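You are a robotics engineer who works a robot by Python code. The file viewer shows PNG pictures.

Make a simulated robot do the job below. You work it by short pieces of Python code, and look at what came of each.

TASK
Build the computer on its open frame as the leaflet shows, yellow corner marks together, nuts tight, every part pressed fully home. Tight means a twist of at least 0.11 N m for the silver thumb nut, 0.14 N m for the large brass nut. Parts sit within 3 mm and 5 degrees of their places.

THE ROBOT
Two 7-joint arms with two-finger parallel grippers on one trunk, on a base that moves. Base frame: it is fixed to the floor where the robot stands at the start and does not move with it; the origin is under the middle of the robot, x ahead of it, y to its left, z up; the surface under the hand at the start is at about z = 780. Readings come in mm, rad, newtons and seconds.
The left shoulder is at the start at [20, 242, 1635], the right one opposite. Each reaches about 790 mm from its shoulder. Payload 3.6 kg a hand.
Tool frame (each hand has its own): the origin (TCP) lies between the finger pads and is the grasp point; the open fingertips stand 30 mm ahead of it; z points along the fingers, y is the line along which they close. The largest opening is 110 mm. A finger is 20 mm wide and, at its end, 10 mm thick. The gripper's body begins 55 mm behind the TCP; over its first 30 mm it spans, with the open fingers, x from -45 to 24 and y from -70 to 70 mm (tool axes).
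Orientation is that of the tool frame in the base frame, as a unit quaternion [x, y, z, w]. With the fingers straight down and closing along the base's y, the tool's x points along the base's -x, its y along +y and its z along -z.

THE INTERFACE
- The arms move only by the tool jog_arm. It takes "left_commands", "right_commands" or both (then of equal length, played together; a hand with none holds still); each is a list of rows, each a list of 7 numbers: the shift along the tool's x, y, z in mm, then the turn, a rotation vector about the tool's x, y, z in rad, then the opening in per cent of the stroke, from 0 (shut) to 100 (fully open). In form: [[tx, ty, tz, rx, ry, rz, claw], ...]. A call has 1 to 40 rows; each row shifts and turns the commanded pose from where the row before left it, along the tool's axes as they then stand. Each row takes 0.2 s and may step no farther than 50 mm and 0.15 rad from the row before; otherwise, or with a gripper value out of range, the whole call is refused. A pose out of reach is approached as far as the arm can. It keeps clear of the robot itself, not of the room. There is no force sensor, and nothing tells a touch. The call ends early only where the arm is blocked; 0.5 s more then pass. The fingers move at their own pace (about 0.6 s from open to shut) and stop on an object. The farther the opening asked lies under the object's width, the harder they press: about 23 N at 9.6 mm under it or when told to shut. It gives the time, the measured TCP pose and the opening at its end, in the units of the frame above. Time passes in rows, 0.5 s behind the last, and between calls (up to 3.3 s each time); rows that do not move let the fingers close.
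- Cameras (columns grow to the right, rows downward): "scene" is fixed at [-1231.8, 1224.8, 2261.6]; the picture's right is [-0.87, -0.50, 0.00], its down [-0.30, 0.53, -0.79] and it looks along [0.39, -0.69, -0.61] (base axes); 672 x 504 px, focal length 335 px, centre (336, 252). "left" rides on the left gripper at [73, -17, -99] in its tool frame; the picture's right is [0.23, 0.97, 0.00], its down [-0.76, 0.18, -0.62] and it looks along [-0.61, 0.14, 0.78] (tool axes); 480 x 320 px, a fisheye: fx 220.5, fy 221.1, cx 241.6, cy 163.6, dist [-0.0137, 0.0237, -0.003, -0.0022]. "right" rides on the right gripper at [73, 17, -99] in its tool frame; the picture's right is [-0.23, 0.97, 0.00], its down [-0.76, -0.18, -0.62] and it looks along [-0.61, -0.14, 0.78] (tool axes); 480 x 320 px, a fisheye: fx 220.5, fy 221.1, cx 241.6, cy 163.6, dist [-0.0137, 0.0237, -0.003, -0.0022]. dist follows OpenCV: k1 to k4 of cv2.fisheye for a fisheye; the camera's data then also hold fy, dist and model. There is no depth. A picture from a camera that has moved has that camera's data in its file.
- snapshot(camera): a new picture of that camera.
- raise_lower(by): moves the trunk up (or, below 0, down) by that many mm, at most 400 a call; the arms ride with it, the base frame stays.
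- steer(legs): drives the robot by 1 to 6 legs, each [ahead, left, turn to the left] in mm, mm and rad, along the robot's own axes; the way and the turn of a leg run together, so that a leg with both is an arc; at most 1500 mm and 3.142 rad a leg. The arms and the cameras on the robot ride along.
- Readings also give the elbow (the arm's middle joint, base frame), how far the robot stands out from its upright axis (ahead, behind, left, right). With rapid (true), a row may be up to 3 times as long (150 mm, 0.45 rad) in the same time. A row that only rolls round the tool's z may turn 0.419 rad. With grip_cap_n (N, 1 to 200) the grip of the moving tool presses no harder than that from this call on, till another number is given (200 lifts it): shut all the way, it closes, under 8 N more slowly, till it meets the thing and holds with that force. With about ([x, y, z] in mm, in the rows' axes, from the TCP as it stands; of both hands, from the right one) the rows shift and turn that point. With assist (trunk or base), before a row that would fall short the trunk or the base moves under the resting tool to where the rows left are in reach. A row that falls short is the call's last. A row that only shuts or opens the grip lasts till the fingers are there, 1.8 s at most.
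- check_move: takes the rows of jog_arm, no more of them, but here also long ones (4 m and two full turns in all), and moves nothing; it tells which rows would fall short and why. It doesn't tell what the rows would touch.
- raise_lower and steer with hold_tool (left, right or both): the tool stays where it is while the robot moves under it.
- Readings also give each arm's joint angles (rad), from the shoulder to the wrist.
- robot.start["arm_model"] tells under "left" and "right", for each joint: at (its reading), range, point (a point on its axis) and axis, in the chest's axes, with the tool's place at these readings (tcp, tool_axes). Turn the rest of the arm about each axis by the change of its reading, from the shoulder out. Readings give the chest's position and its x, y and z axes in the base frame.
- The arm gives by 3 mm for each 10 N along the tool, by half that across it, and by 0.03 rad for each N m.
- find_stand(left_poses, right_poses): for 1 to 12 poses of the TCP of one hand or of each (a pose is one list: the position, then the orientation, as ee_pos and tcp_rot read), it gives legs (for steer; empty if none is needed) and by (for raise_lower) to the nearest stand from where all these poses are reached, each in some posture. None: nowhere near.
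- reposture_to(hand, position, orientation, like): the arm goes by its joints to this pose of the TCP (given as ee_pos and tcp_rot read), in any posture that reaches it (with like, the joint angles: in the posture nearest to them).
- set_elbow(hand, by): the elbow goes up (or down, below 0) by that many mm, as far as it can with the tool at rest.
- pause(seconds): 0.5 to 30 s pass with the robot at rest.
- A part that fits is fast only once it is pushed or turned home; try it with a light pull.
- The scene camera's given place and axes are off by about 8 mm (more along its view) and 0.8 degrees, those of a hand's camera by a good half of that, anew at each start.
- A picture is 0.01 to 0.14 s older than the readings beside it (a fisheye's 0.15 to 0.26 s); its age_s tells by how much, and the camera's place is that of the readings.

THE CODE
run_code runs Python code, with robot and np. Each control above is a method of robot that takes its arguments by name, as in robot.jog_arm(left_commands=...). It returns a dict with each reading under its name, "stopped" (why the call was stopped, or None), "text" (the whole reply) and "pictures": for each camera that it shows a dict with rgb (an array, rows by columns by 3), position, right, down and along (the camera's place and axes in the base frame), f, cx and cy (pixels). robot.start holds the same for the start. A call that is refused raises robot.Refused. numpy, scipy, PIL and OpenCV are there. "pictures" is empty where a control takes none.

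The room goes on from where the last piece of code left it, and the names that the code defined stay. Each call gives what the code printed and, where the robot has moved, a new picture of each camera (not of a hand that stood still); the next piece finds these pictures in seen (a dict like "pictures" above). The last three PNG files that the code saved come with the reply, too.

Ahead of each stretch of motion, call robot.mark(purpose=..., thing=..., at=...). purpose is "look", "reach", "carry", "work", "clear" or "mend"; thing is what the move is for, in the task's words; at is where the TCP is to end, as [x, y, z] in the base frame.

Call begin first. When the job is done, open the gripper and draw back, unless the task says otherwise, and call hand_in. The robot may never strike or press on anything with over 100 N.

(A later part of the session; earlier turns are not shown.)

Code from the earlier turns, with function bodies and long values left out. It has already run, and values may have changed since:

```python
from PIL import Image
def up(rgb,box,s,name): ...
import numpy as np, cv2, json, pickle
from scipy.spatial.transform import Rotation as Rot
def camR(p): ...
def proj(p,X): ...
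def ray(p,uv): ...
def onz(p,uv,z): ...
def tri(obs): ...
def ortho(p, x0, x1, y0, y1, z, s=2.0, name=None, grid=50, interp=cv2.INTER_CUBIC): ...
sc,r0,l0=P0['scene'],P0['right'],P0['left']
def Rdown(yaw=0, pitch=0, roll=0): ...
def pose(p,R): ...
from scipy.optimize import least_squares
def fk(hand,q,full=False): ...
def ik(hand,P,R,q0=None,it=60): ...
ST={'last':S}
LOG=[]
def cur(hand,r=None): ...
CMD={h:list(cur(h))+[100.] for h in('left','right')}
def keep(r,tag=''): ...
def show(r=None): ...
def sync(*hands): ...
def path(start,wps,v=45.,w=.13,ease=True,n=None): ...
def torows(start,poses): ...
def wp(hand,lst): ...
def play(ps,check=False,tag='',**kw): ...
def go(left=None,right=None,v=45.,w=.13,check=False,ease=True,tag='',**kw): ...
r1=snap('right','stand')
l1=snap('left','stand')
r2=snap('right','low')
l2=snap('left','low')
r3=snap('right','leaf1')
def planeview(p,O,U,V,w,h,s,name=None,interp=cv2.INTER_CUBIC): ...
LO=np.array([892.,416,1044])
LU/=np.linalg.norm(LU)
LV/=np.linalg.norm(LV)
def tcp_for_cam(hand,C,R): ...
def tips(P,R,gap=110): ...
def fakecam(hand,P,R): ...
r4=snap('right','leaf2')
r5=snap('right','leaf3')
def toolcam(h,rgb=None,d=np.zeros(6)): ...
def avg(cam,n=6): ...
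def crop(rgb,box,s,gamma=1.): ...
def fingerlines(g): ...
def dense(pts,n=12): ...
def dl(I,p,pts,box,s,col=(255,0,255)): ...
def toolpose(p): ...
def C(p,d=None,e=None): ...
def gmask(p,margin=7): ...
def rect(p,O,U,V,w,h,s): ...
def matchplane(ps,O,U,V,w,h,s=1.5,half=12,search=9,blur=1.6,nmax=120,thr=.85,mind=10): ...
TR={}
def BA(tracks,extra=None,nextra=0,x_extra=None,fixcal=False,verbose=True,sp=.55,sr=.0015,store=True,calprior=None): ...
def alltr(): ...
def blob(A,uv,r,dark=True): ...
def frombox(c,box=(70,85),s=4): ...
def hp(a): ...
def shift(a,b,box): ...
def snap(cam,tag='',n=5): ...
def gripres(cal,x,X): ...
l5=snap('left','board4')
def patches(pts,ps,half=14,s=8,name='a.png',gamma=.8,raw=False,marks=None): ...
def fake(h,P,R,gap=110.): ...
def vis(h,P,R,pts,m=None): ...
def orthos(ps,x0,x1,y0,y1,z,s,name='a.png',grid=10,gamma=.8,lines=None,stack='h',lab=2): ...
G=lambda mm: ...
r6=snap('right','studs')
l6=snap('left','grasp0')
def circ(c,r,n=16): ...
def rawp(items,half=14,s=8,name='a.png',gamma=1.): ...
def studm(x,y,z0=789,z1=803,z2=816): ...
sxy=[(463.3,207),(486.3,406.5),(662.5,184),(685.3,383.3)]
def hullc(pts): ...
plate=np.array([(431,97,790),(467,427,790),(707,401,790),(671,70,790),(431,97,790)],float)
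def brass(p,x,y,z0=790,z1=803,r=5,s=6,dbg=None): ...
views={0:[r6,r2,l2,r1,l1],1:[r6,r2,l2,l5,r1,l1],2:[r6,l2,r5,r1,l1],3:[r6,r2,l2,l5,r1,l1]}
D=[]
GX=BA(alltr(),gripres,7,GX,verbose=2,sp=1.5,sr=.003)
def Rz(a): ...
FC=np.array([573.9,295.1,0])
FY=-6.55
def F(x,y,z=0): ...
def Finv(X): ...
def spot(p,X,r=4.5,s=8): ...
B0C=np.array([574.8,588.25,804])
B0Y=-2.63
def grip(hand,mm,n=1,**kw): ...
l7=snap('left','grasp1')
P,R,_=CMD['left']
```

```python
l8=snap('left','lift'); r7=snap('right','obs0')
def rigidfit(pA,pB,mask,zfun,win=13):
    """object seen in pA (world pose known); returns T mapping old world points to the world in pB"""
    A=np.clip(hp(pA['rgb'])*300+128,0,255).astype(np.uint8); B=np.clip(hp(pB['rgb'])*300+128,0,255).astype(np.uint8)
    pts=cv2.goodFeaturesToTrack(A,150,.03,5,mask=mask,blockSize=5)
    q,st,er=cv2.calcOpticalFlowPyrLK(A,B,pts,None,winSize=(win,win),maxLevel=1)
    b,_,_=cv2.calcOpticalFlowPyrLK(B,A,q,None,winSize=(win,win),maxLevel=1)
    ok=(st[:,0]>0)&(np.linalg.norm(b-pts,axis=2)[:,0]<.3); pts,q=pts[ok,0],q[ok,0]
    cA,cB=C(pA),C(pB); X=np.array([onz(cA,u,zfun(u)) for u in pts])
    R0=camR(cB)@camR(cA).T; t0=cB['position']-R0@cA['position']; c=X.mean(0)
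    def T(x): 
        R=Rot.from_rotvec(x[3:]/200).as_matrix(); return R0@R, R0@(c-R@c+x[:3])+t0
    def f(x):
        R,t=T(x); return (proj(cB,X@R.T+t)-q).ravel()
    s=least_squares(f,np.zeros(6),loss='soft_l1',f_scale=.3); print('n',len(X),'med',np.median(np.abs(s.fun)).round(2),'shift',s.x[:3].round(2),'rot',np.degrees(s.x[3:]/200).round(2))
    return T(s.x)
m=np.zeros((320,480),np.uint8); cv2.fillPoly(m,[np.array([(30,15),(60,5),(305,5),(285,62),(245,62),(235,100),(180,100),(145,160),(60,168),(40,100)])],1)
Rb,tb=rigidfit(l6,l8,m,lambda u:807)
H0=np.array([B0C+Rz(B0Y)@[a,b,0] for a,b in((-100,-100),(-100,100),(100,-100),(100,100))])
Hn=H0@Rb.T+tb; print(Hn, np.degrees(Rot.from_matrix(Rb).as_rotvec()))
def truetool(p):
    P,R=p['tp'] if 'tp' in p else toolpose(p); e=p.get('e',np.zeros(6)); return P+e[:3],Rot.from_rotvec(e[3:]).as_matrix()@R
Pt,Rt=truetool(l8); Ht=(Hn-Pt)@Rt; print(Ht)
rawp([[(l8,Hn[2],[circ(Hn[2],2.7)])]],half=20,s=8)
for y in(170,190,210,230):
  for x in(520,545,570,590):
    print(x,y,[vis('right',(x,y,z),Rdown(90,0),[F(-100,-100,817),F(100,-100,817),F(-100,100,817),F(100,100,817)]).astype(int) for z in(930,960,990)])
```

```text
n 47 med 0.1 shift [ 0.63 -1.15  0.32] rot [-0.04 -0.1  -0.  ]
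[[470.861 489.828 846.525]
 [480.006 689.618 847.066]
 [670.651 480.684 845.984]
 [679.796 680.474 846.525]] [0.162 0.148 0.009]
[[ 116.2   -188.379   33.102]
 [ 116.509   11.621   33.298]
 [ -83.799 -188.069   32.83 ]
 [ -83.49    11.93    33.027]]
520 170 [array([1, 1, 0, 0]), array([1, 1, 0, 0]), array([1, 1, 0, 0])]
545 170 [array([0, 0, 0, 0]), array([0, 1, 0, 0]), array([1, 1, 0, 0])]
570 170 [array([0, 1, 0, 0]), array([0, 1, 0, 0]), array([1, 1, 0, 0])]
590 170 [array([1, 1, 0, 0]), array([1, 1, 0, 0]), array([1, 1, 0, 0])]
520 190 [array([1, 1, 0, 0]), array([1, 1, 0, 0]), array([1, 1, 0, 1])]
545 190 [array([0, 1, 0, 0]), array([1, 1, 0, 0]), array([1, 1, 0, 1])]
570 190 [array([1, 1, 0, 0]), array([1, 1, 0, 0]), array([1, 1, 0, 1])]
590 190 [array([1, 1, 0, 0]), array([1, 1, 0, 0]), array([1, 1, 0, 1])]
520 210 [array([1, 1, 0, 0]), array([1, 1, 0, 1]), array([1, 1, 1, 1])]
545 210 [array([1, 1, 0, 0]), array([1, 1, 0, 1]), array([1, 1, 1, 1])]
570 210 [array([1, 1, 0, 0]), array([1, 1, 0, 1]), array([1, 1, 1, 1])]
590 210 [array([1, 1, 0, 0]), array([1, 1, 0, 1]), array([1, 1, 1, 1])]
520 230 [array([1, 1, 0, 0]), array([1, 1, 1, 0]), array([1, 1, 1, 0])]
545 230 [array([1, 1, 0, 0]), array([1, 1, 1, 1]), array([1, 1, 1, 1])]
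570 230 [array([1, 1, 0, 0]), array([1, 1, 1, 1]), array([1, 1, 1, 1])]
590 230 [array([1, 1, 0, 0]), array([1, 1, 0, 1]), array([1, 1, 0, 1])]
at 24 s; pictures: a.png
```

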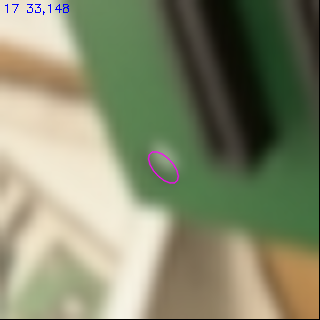

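```python
def fitpose(A,B):
    """rigid transform R,t with R@A+t=B"""
    ca,cb=A.mean(0),B.mean(0); U,_,Vt=np.linalg.svd((B-cb).T@(A-ca)); D=np.diag([1,1,np.linalg.det(U@Vt)]); R=U@D@Vt; return R,cb-R@ca
HF=lambda z:np.array([F(a,b,z) for a,b in((-100,-100),(-100,100),(100,-100),(100,100))])
go(right=[((575,212,972),)],v=30)
r8=snap('right','obs1')
Rg,Pg=fitpose(Ht,HF(824)); print(Pg,np.degrees(Rot.from_matrix(Rg@Rdown().T).as_rotvec()))
P,R,_=CMD['left']
kw=dict(left=[((Pg[0],Pg[1]+25,P[2]),Rg),((Pg[0],Pg[1]+3,P[2]-8),),(Pg,)],v=32)
r=go(check=True,**kw)
rawp([[(r8,(*s_[:2],800),studm(*s_[:2])) for s_ in HF(0)]],half=14,s=10)
```

```text
[600.385 380.805 857.128] [ 0.061  0.074 -6.639]
every row is in reach
at 25 s; pictures: scene, right, a.png
```

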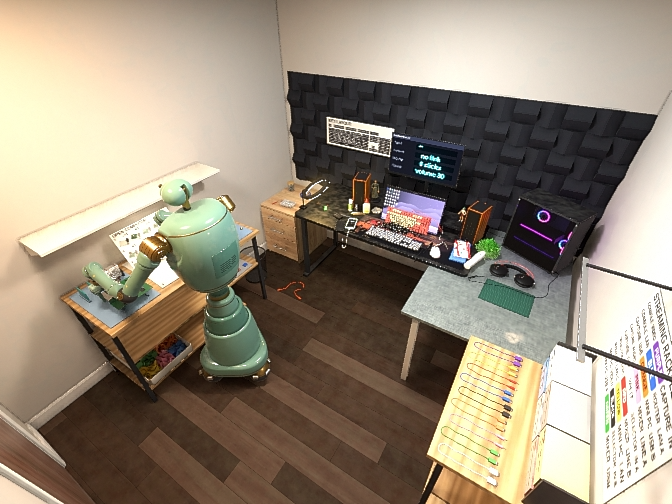

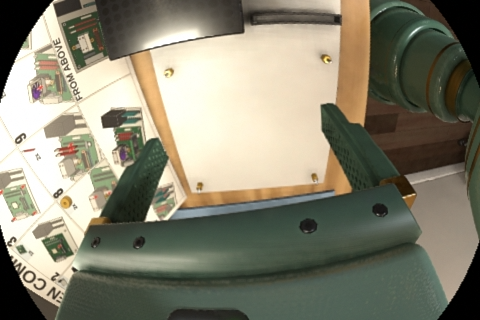

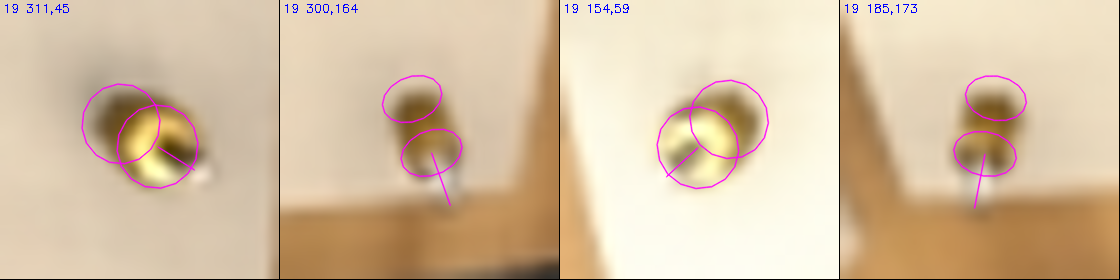

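```python
for i in range(4): TR['studs'][i]['obs'].append((r8['id'],brass(r8,*HF(0)[i][:2])))
go(**kw); show()
```

```text
left [595.1 378.4 858.4] cmd-meas [ 5.285  2.405 -1.272] [-0.06 -0.04  0.01] gap 43.8 q [0.564, 0.065, -0.564, 1.45, 1.155, -2.307, 1.297] elb [350.9, 527.7, 1006.2]
right [574.2 210.6 973. ] cmd-meas [ 0.8  1.4 -1. ] [-0.   -0.16 -0.49] gap 110.1 q [0.962, 0.288, -1.012, 1.696, 1.871, -2.456, 0.473] elb [429.4, -27.1, 1088.8]
base [136.6, 279.3, -0.001] chest [163.6, 279.8, 1270.2] [0.9965, -0.0015, -0.0835] stopped None t 27.9
at 28 s; pictures: scene, left
```

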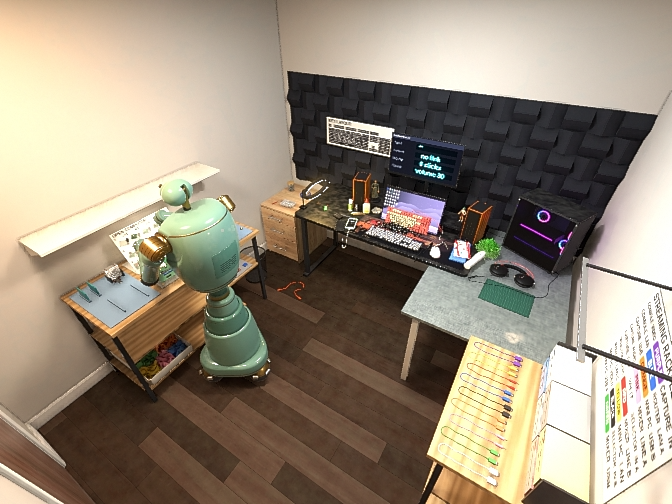

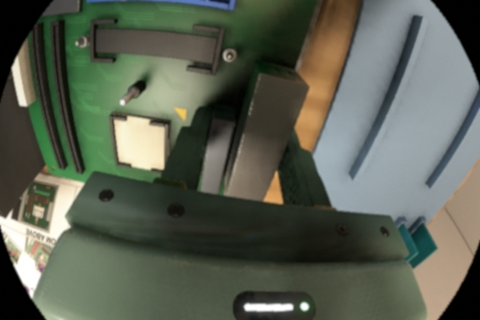

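```python
r9=snap('right','hover'); l9=snap('left','hover')
print('right cam moved?',shift(r8['rgb'],r9['rgb'],(20,60,110,200)))
TR['leaf']=matchplane([r5,r3,r6,r8,r9,r7,r4,r1,l1,l2,l5,l8,l9],LO-10*LU-10*LV,LU,LV,460,330,search=7)
print(len(TR['leaf']),np.bincount([o[0] for t in TR['leaf'] for o in t['obs']]))
GX=BA(alltr(),gripres,7,GX,verbose=2,sp=1.3,sr=.003)
print([Finv(t['X']).round(1) for t in TR['studs']])
Pt,Rt=truetool(l9); Hn=Ht@Rt.T+Pt; print(Finv(Hn))
up(r9['rgb'],(90,0,400,210),4.5,'a.png')
patches(list(HF(Hn[:,2].mean())),[r9,l9],name='b.png',half=14,s=8)
```

```text
right cam moved? [ 0.151 -0.088]
182 [  0   0  23  13   0   7 133  23   0   0  51   0   0   0  69   0   0   1  40 114 112]
it 14 cost 397.55226716738565 n 1233
left [-1.44 -1.61 -3.62] [-0.28  0.01  0.16] sd [0.47 0.26 0.79] [0.07 0.12 0.08]
right [-1.88  1.79  1.54] [ 0.17 -0.11 -0.45] sd [0.47 0.25 0.76] [0.07 0.1  0.08]
0 right start 28 med 0.16 [-0.03  0.19  0.33] [ 0.08 -0.05  0.04]
1 left start 101 med 0.21 [-0.4   0.8   0.17] [-0.05 -0.    0.05]
2 right stand 160 med 0.16 [-0.75 -0.78 -0.1 ] [ 0.1  -0.06  0.05]
3 left stand 158 med 0.17 [ 0.03 -0.71  1.14] [0.02 0.06 0.02]
4 right low 67 med 0.14 [0.11 0.84 1.26] [ 0.21 -0.01  0.04]
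5 left low 130 med 0.16 [0.66 1.23 0.38] [-0.09 -0.01  0.04]
6 right leaf1 133 med 0.08 [-0.17 -0.15 -0.96] [ 0.2   0.08 -0.27]
7 right leaf2 23 med 0.07 [ 0.8   0.27 -0.11] [-0.04 -0.03  0.04]
9 left board2 5 med 0.17 [-0.6  -0.16 -0.25] [-0.02  0.04  0.05]
10 right leaf3 56 med 0.09 [ 0.51 -1.02  1.02] [-0.17 -0.01  0.13]
13 left board4 35 med 0.19 [-0.49 -0.07 -0.37] [-0.01 -0.02  0.06]
14 right studs 78 med 0.12 [ 1.15  0.64 -1.13] [-0.   -0.15 -0.46]
15 left grasp0 11 med 0.19 [-0.34 -0.65 -0.32] [ 0.   -0.02  0.1 ]
17 left lift 1 med 0.22 [-0.73 -0.33 -0.23] [ 0.01  0.03 -0.09]
18 right obs0 40 med 0.07 [-0.79  0.37 -0.78] [-0.03  0.07  0.04]
19 right obs1 118 med 0.06 [ 0.48 -0.15 -0.07] [-0.03 -0.01  0.01]
20 right hover 112 med 0.05 [ 0.59 -0.3   0.02] [0.03 0.04 0.02]
[array([-100. , -100.2,  797.1]), array([-100. ,  100.1,  797. ]), array([ 100.2, -100.3,  798.1]), array([100.4, 100.1, 796.8])]
[[-105.521 -103.314  826.323]
 [-105.125   96.685  825.999]
 [  94.478 -103.711  826.103]
 [  94.875   96.288  825.779]]
at 28 s; pictures: a.png, b.png
```

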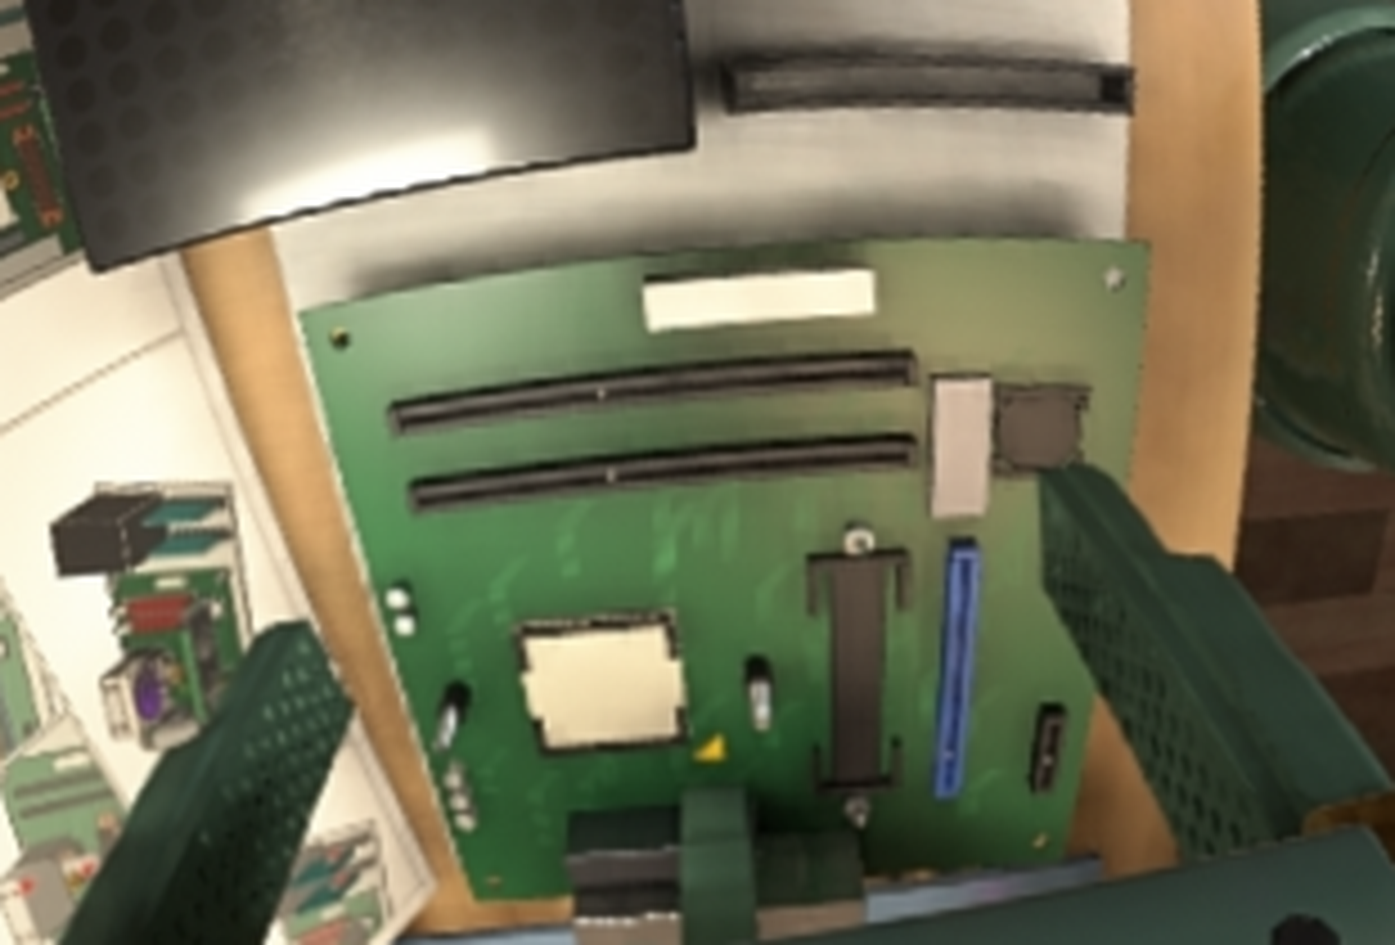

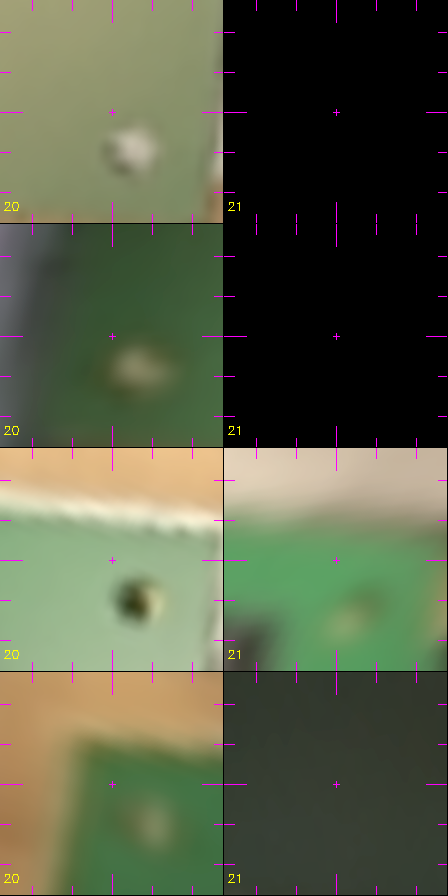

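```python
def nudge(hand,d,yaw=0,about=None,rot=None):
    P,R,_=CMD[hand]; Rr=Rz(yaw) if rot is None else Rot.from_rotvec(np.radians(rot)).as_matrix()
    a=P if about is None else np.array(about,float)
    return (a+Rr@(P-a)+np.array(d,float),Rr@R)
go(left=[nudge('left',(4.8,2.4,-4.5),.17,F(0,0,826))],v=4); show()
r10=snap('right','hover2'); r10['e']=r9['e']; r10['tp']=r9['tp']
print('right cam moved?',shift(r9['rgb'],r10['rgb'],(20,60,110,200)))
patches(list(HF(821.3)),[r10],name='b.png',half=10,s=12)
```

```text
left [602.3 382.1 853.4] cmd-meas [ 2.631  1.183 -0.772] [-0.06 -0.04  0.18] gap 43.8 q [0.579, 0.07, -0.567, 1.408, 1.134, -2.253, 1.253] elb [353.6, 529.5, 1007.1]
right [574.2 210.5 972.9] cmd-meas [ 0.8  1.5 -0.9] [-0.08 -0.24 -0.49] gap 110.1 q [0.962, 0.288, -1.012, 1.696, 1.869, -2.456, 0.473] elb [429.4, -27.1, 1088.8]
base [136.6, 279.3, -0.001] chest [163.7, 279.7, 1270.2] [0.9965, -0.0015, -0.0836] stopped None t 29.1
right cam moved? [0.    0.014]
at 29 s; pictures: scene, left, b.png
```

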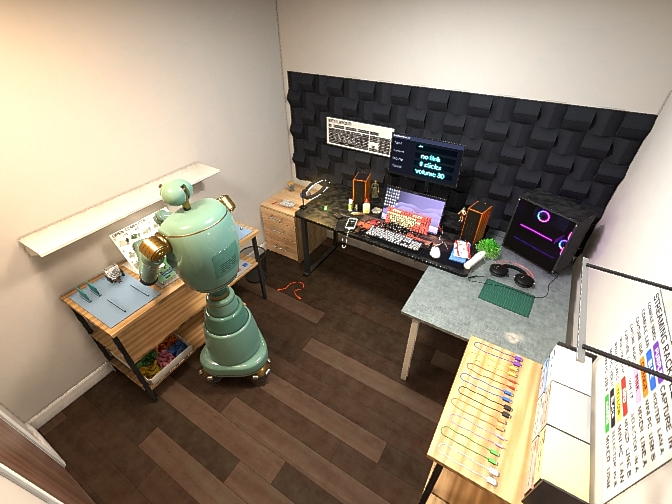

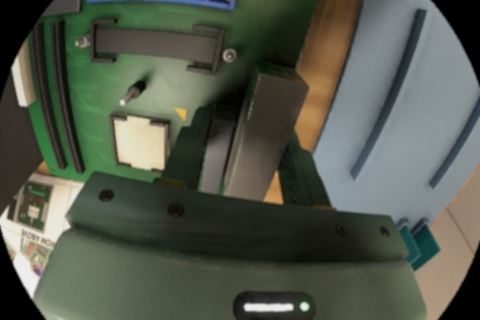

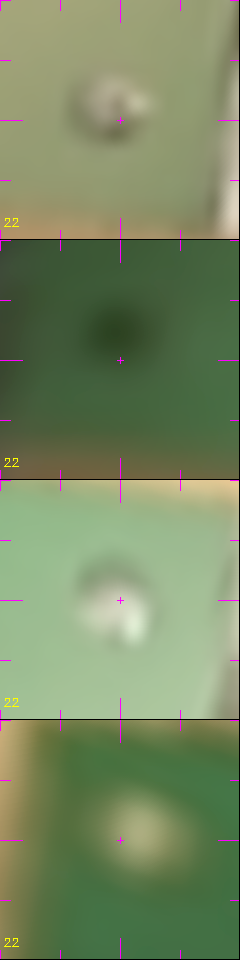

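```python
a=nudge('left',(-1.0,-.5,-2),.1,F(0,0,821))
go(left=[a,(a[0]+[0,0,-7],)],v=3,ease=False); show()
r11=snap('right','down1'); r11['e']=r9['e']; r11['tp']=r9['tp']
patches(list(HF(812.3)),[r11],name='b.png',half=10,s=12)
l10=snap('left','down1'); print(shift(l9['rgb'],l10['rgb'],(70,10,250,80)))
```

```text
left [601.6 382.7 851.1] cmd-meas [ 2.177  0.137 -7.472] [ 0.06 -0.04  0.28] gap 43.8 q [0.581, 0.072, -0.569, 1.4, 1.127, -2.241, 1.243] elb [357.0, 528.5, 1005.8]
right [573.7 209.6 972.9] cmd-meas [ 1.3  2.4 -0.9] [-0.   -0.16 -0.49] gap 110.1 q [0.96, 0.288, -1.011, 1.695, 1.868, -2.454, 0.471] elb [428.6, -27.2, 1083.9]
base [136.5, 279.3, -0.001] chest [162.8, 278.6, 1270.1] [0.9966, -0.0014, -0.0819] stopped None t 30.1
[ 0.159 -0.114]
at 30 s; pictures: scene, b.png
```

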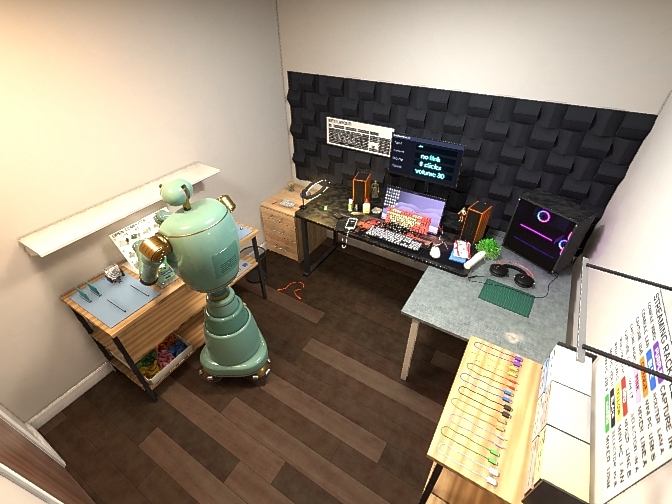

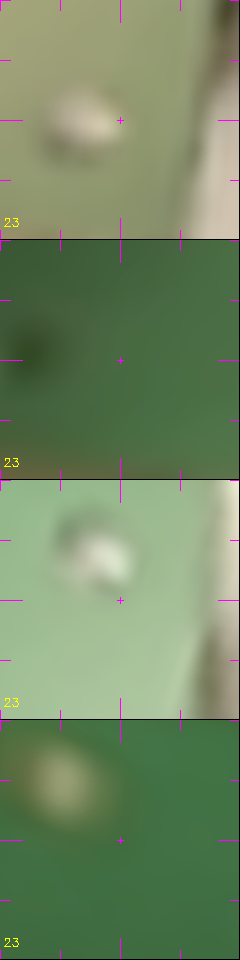

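```python
robot.mark(purpose='carry',thing='motherboard',at=[601,381,838])
a=nudge('left',(0,0,5.5)); b=(a[0]+[-.8,-1.1,0],)
go(left=[a,b],v=3,ease=False); show()
r12=snap('right','down2',n=8); r12['e']=r9['e']; r12['tp']=r9['tp']
print('right cam moved?',shift(r9['rgb'],r12['rgb'],(20,60,110,200)),shift(r9['rgb'],r12['rgb'],(250,5,370,40)))
z=ST['last']['left_ee_pos'][2]-32.1
patches(list(HF(z)),[r12],name='b.png',half=8,s=16,gamma=1)
```

```text
left [600.2 380.4 847.9] cmd-meas [2.777 1.337 1.228] [-0.29 -0.02 -0.06] gap 43.8 q [0.572, 0.07, -0.572, 1.41, 1.121, -2.246, 1.26] elb [351.9, 525.1, 1005.1]
right [574.7 209.2 972.3] cmd-meas [ 0.3  2.8 -0.3] [-0.08 -0.24 -0.49] gap 110.1 q [0.963, 0.288, -1.012, 1.696, 1.871, -2.456, 0.475] elb [428.9, -26.5, 1084.1]
base [136.6, 279.2, -0.001] chest [164.3, 279.2, 1271.0] [0.9965, -0.0017, -0.0837] stopped None t 31.1
right cam moved? [0.154 0.311] [0.005 0.244]
at 31 s; pictures: scene, b.png
```

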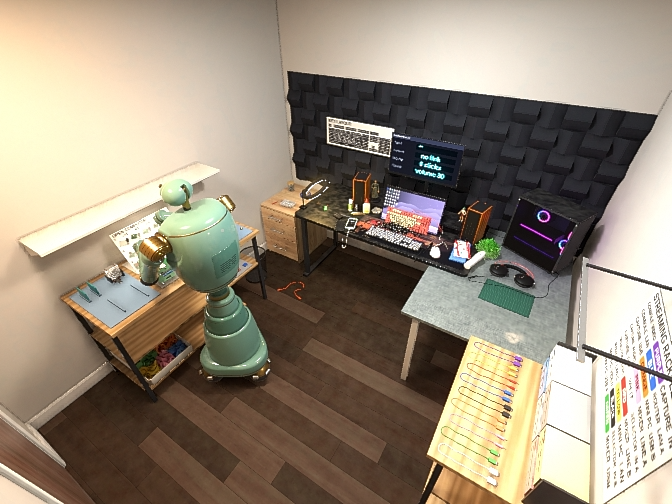

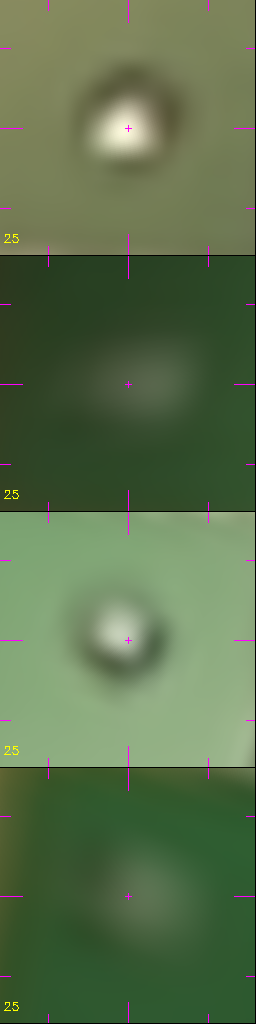

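```python
go(left=[nudge('left',(0,0,-13.5))],v=4,ease=False); show()
r13=snap('right','seated')
up(r13['rgb'],(110,20,380,210),5,'a.png')
```

```text
left [601.4 381.3 840.4] cmd-meas [ 1.577  0.437 -4.772] [ 0.29 -0.06  0.05] gap 43.8 q [0.576, 0.073, -0.583, 1.372, 1.093, -2.18, 1.215] elb [353.0, 525.5, 1003.7]
right [575.4 209.8 973.7] cmd-meas [-0.4  2.2 -1.7] [-0.08 -0.24 -0.49] gap 110.1 q [0.962, 0.288, -1.012, 1.696, 1.869, -2.454, 0.473] elb [428.9, -26.5, 1084.1]
base [136.5, 279.3, -0.001] chest [162.6, 279.2, 1270.4] [0.9966, -0.0014, -0.0825] stopped None t 32.2
at 32 s; pictures: scene, left, a.png
```

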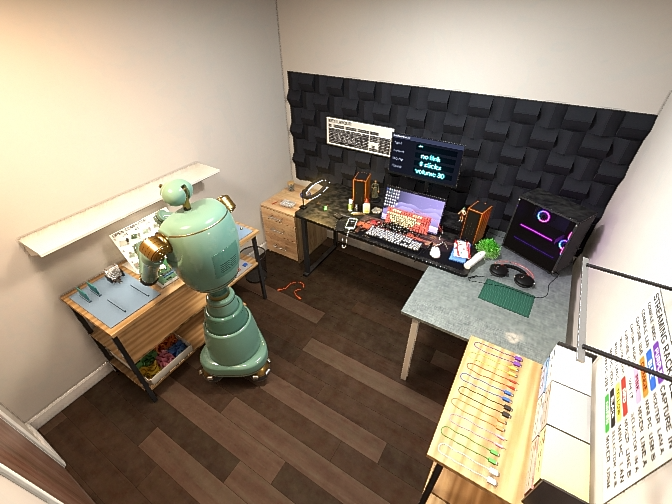

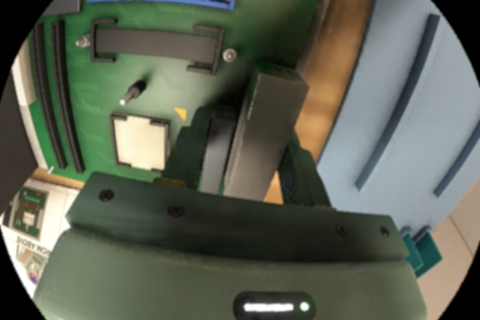

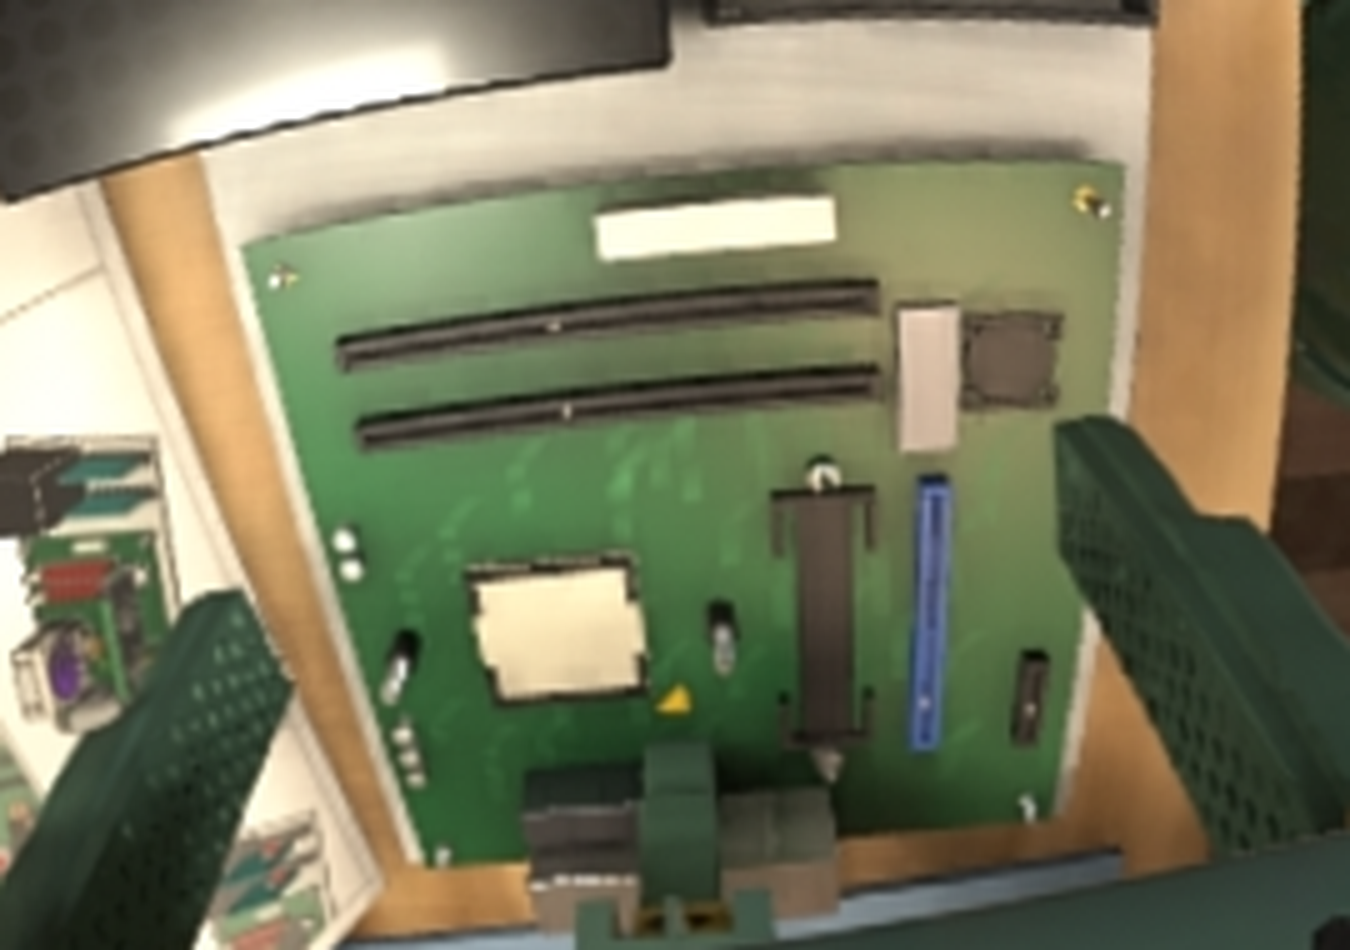

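```python
r13['e']=r9['e']
for z in(805.5,808.5): pass
rawp([[(r13,(*h[:2],808),[circ((*h[:2],z),3.2),[(*h[:2],z),(*h[:2],816.5)]]) for h in HF(0)] for z in(805.5,808.5)],half=10,s=14)
s1=snap('scene'); box=(130,160,310,400); I=crop(s1['rgb'],box,5,.7)
dl(I,s1,[(360,-390,0),(402,820,0)],box,5,(0,255,255)); dl(I,s1,[(360,-390,780),(402,820,780)],box,5,(0,255,255))
for z in(0,120): dl(I,s1,circ((136.6,279.3,z),270,40),box,5)
Image.fromarray(I).save('b.png')
Image.fromarray(np.hstack([crop(r7['rgb'],(330,0,480,220),4.5,.6),crop(r13['rgb'],(330,0,480,220),4.5,.6)])).save('c.png')
```

```text
at 32 s; pictures: a.png, b.png, c.png
```

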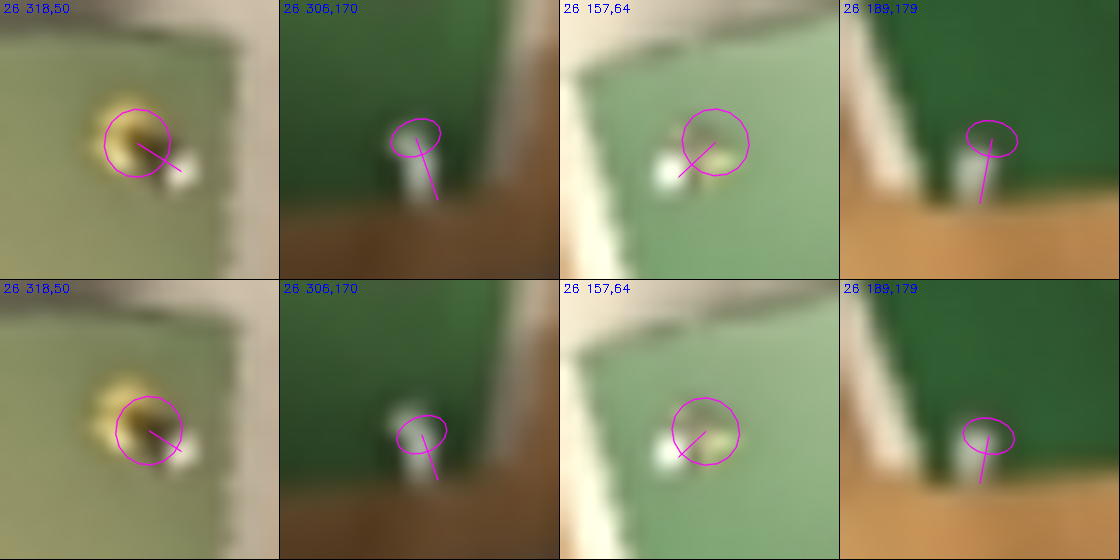

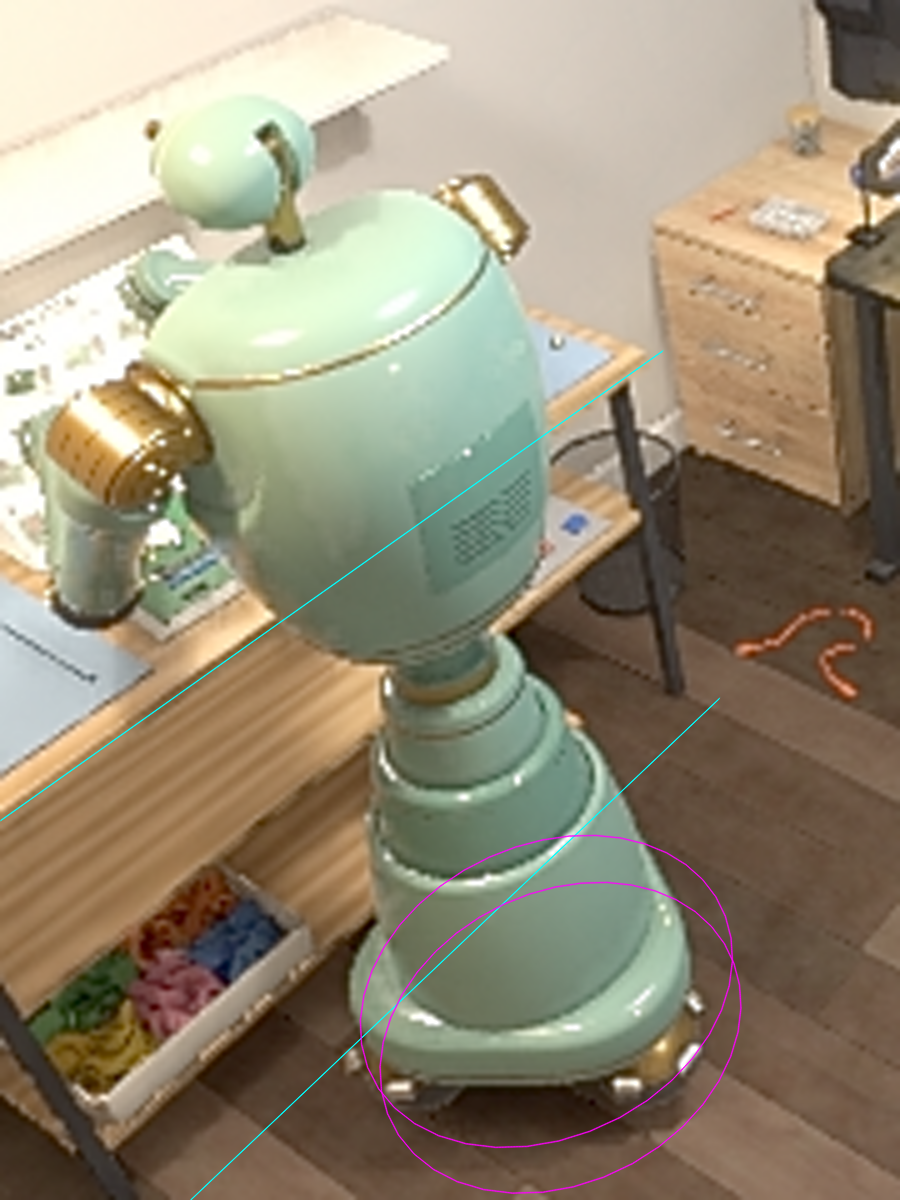

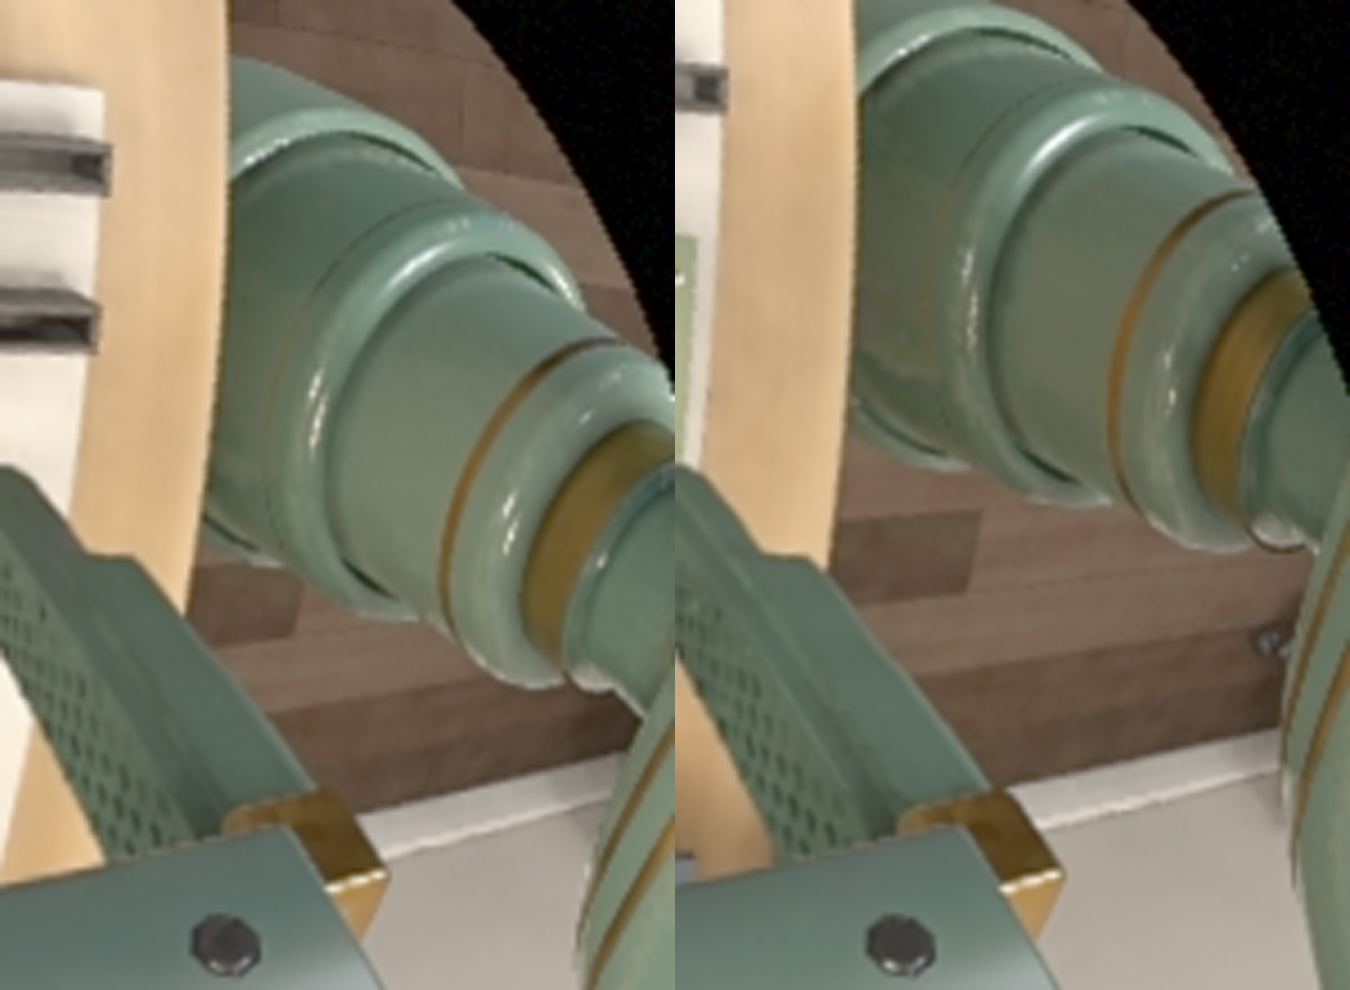

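```python
print('shelf',tri([(C(LOG[0]),(258,40)),(sc,(245.6,303.6)),(C(LOG[1]),(40+519/3.5,10+57/3.5))]))
print('table corner',tri([(C(LOG[0]),(140+68/4,30+193/4)),(s1,(130+645/5,160+352/5)),(C(LOG[1]),(40+42/3.5,10+45/3.5))]))
print('leg foot',onz(s1,(130+677/5,160+692/5),0))
for uv in[(352,1060),(402,1088),(628,1085),(690,1058),(694,1002)]:
    print('roller',onz(s1,(130+uv[0]/5,160+uv[1]/5),70)-[136.6,279.3,0])
for uv in[(350,985),(420,1050),(620,1040),(690,960)]:
    print('skirt',onz(s1,(130+uv[0]/5,160+uv[1]/5),170)-[136.6,279.3,0])
orthos([LOG[0],r1,r2],440,880,-380,-50,790,1.45,'a.png',grid=20,lab=2)
orthos([r4,r3,l1],640,900,-380,-50,800,1.45,'b.png',grid=20,lab=2)
```

```text
shelf (array([ 427.579, -135.784,  143.558]), [array([0.9, 0.8]), array([ 1.2, -0.4]), array([0.9, 0.5])])
table corner (array([ 364.308, -372.179,  788.945]), [array([ 3.6, -0.2]), array([ 1. , -0.7]), array([0.6, 0.6])])
leg foot [ 431.431 -360.906    0.   ]
roller [180.324 227.929  70.   ]
roller [ 83.081 224.204  70.   ]
roller [-196.348   59.467   70.   ]
roller [-246.427  -19.062   70.   ]
roller [-191.928  -96.339   70.   ]
skirt [205.964 175.944 170.   ]
skirt [ 38.962 202.4   170.   ]
skirt [-194.01    51.443  170.   ]
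skirt [-195.531 -102.024  170.   ]
at 32 s; pictures: a.png, b.png
```

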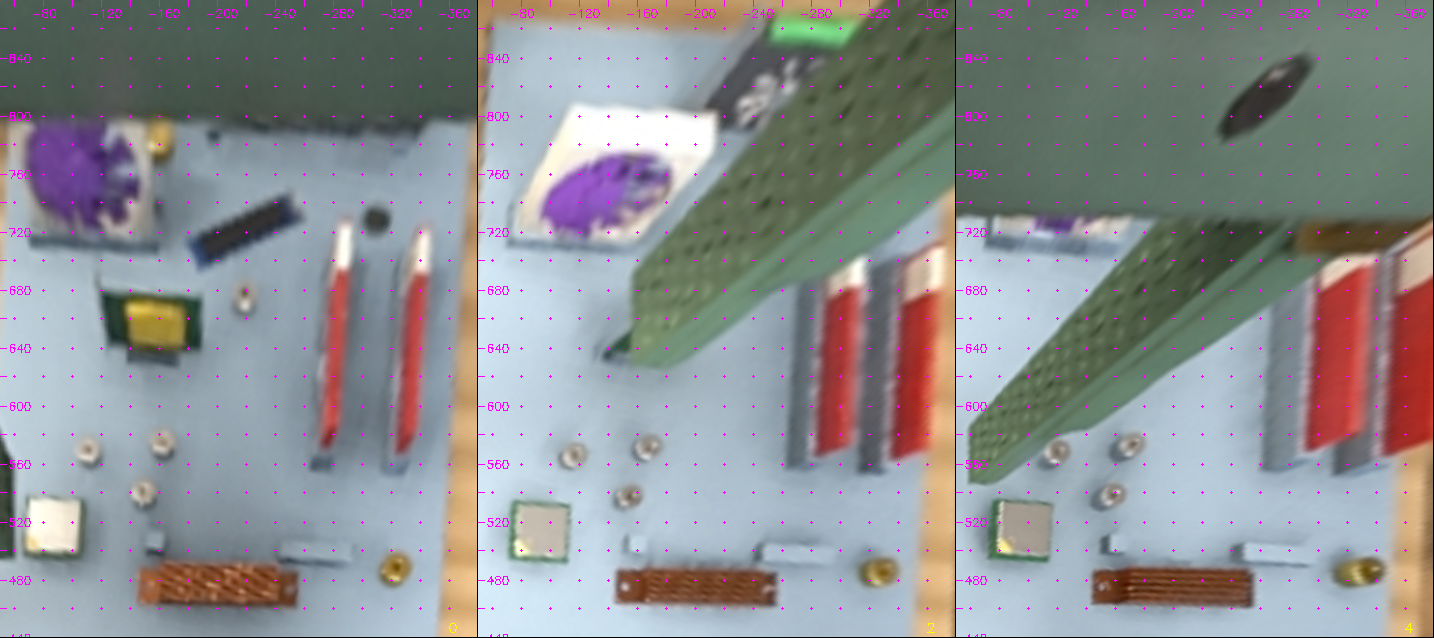

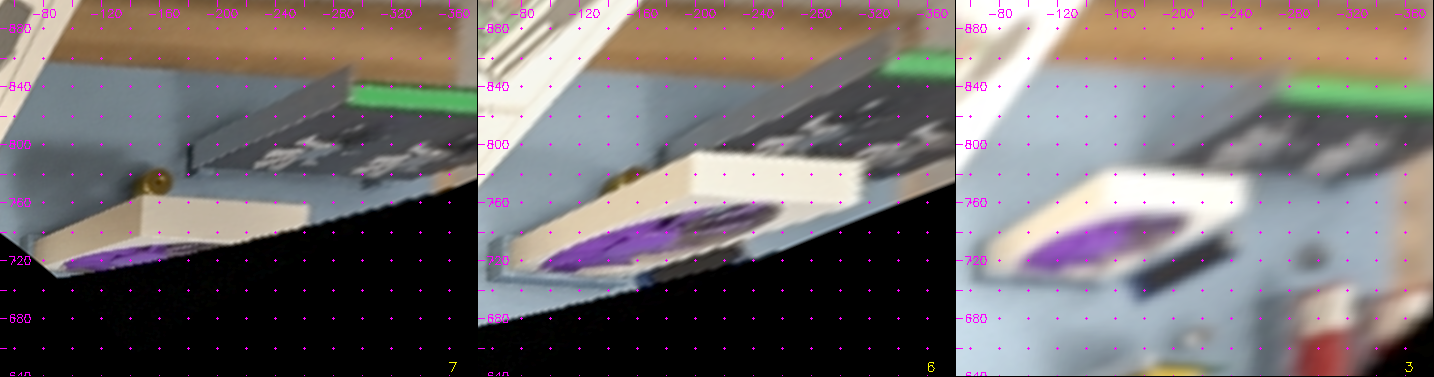

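```python
robot.mark(purpose='clear',thing='motherboard',at=[520,640,930])
P,R,_=CMD['left']
play({'left':[(P+[0,0,2],R,G(58)),(P+[0,0,5],R,G(58)),(P+[0,0,8],R,G(58))]})
r14=snap('right','released')
robot.mark(purpose='reach',thing='silver thumb nut',at=[560,-135,880])
P,R,_=CMD['left']
kw=dict(left=[(P+[0,0,45],),((560,470,925),Rdown(-4)),((520,640,930),Rdown(0))],right=[((570,20,965),Rdown(92)),((560,-135,880),Rdown(95))],v=42)
r=go(check=True,**kw)
if 'every row' in r['text']: go(**kw); show()
rawp([[(p,(*h[:2],808),[circ((*h[:2],805.5),3.2),[(*h[:2],805.5),(*h[:2],816.5)]]) for h in HF(0)] for p in(r13,r14)],half=10,s=14)
```

```text
every row is in reach
left [518.5 637.7 928.8] cmd-meas [1.5 2.3 1.2] [-0.23 -0.   -0.  ] gap 57.7 q [0.29, 0.836, -0.264, 1.957, 1.742, -2.314, 1.323] elb [253.5, 747.5, 1063.7]
right [ 562.1 -137.1  883.2] cmd-meas [-2.1  2.1 -3.2] [ 0.42 -0.39 -0.11] gap 110.1 q [0.401, 0.834, -0.351, 1.604, 1.55, -2.026, -0.726] elb [277.4, -187.2, 1069.6]
base [136.6, 279.3, -0.001] chest [164.6, 279.4, 1270.0] [0.9965, -0.0015, -0.0837] stopped None t 36.2
at 36 s; pictures: scene, right, left, a.png
```

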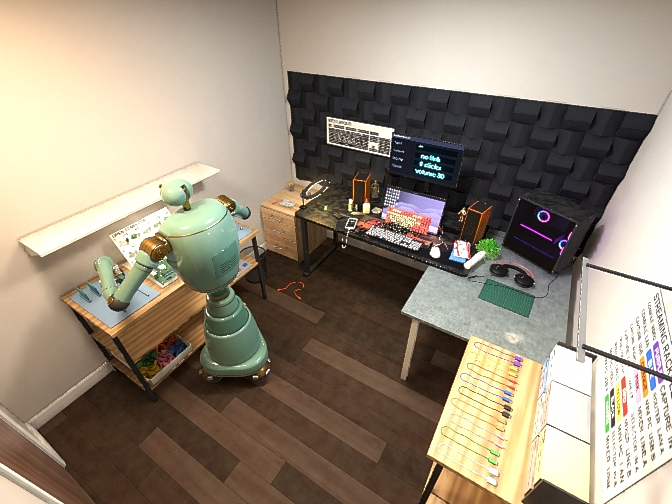

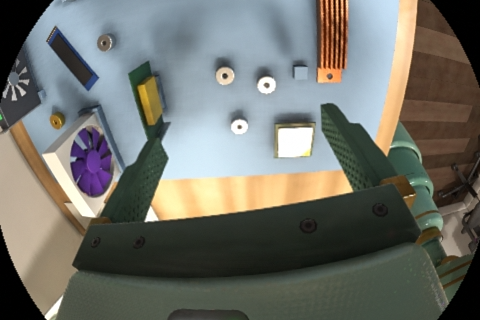

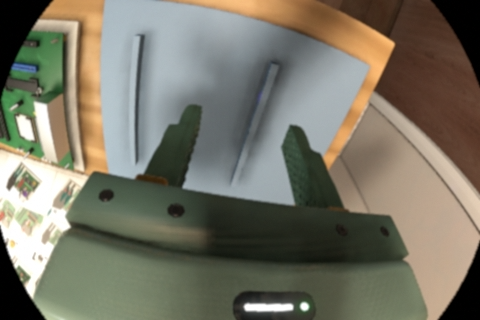

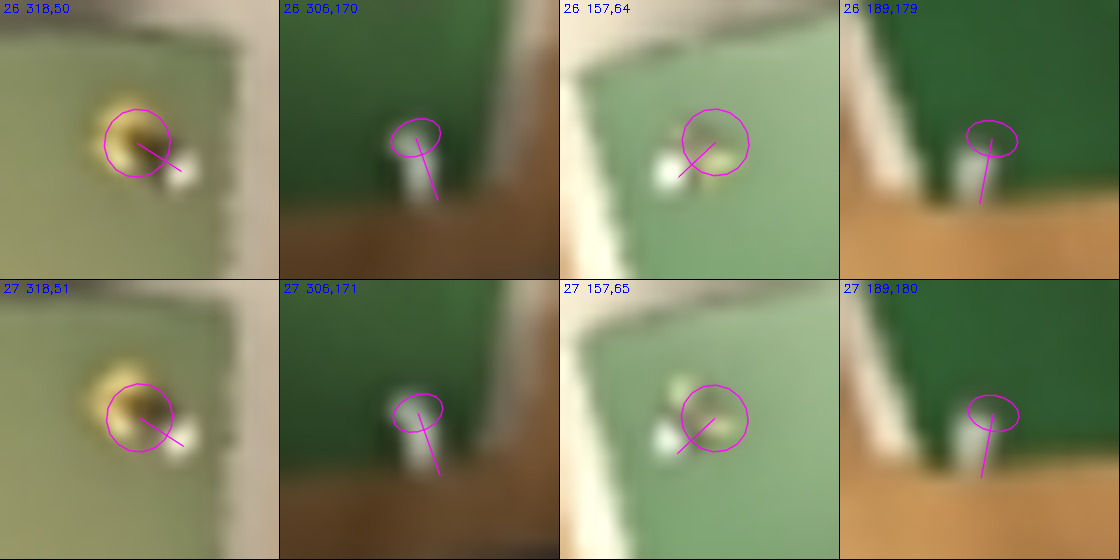

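```python
r15=snap('right','nuts'); l11=snap('left','park')
TR['mat']=matchplane([r15,r2,LOG[0],r1],(820,0,790),(0,-1,0),(-1,0,0),420,460,s=1.5,half=11,search=6,blur=1.5,thr=.8,mind=9)
print(len(TR['mat']),np.bincount([o[0] for t in TR['mat'] for o in t['obs']]))
GX=BA(alltr(),gripres,7,GX,verbose=1,sp=1.3,sr=.003); print(r15['e'])
nuts=[(567,-112),(572,-162),(537,-148),(671,-218)]
def cyl(x,y,z0,z1,r): return [circ((x,y,z0),r),circ((x,y,z1),r)]
rawp([[(p,(*n,790),cyl(*n,783,796,8)) for p in(r15,r2,LOG[0],r1)] for n in nuts],half=18,s=8)
up(r15['rgb'],(0,0,360,220),4,'b.png')
```

```text
62 [36  0 51  0 41  0  0  0  0  0  0  0  0  0  0  0  0  0  0  0  0  0  0  0  0  0  0  0 15]
it 11 cost 463.13508570186417 n 1333
left [-1.45 -1.61 -3.62] [-0.28  0.01  0.16] sd [0.46 0.26 0.77] [0.07 0.12 0.08]
right [-1.89  1.8   1.54] [ 0.18 -0.1  -0.44] sd [0.46 0.24 0.74] [0.06 0.09 0.07]
[ 0.124  0.107 -0.71  -0.    -0.    -0.   ]
at 36 s; pictures: a.png, b.png
```

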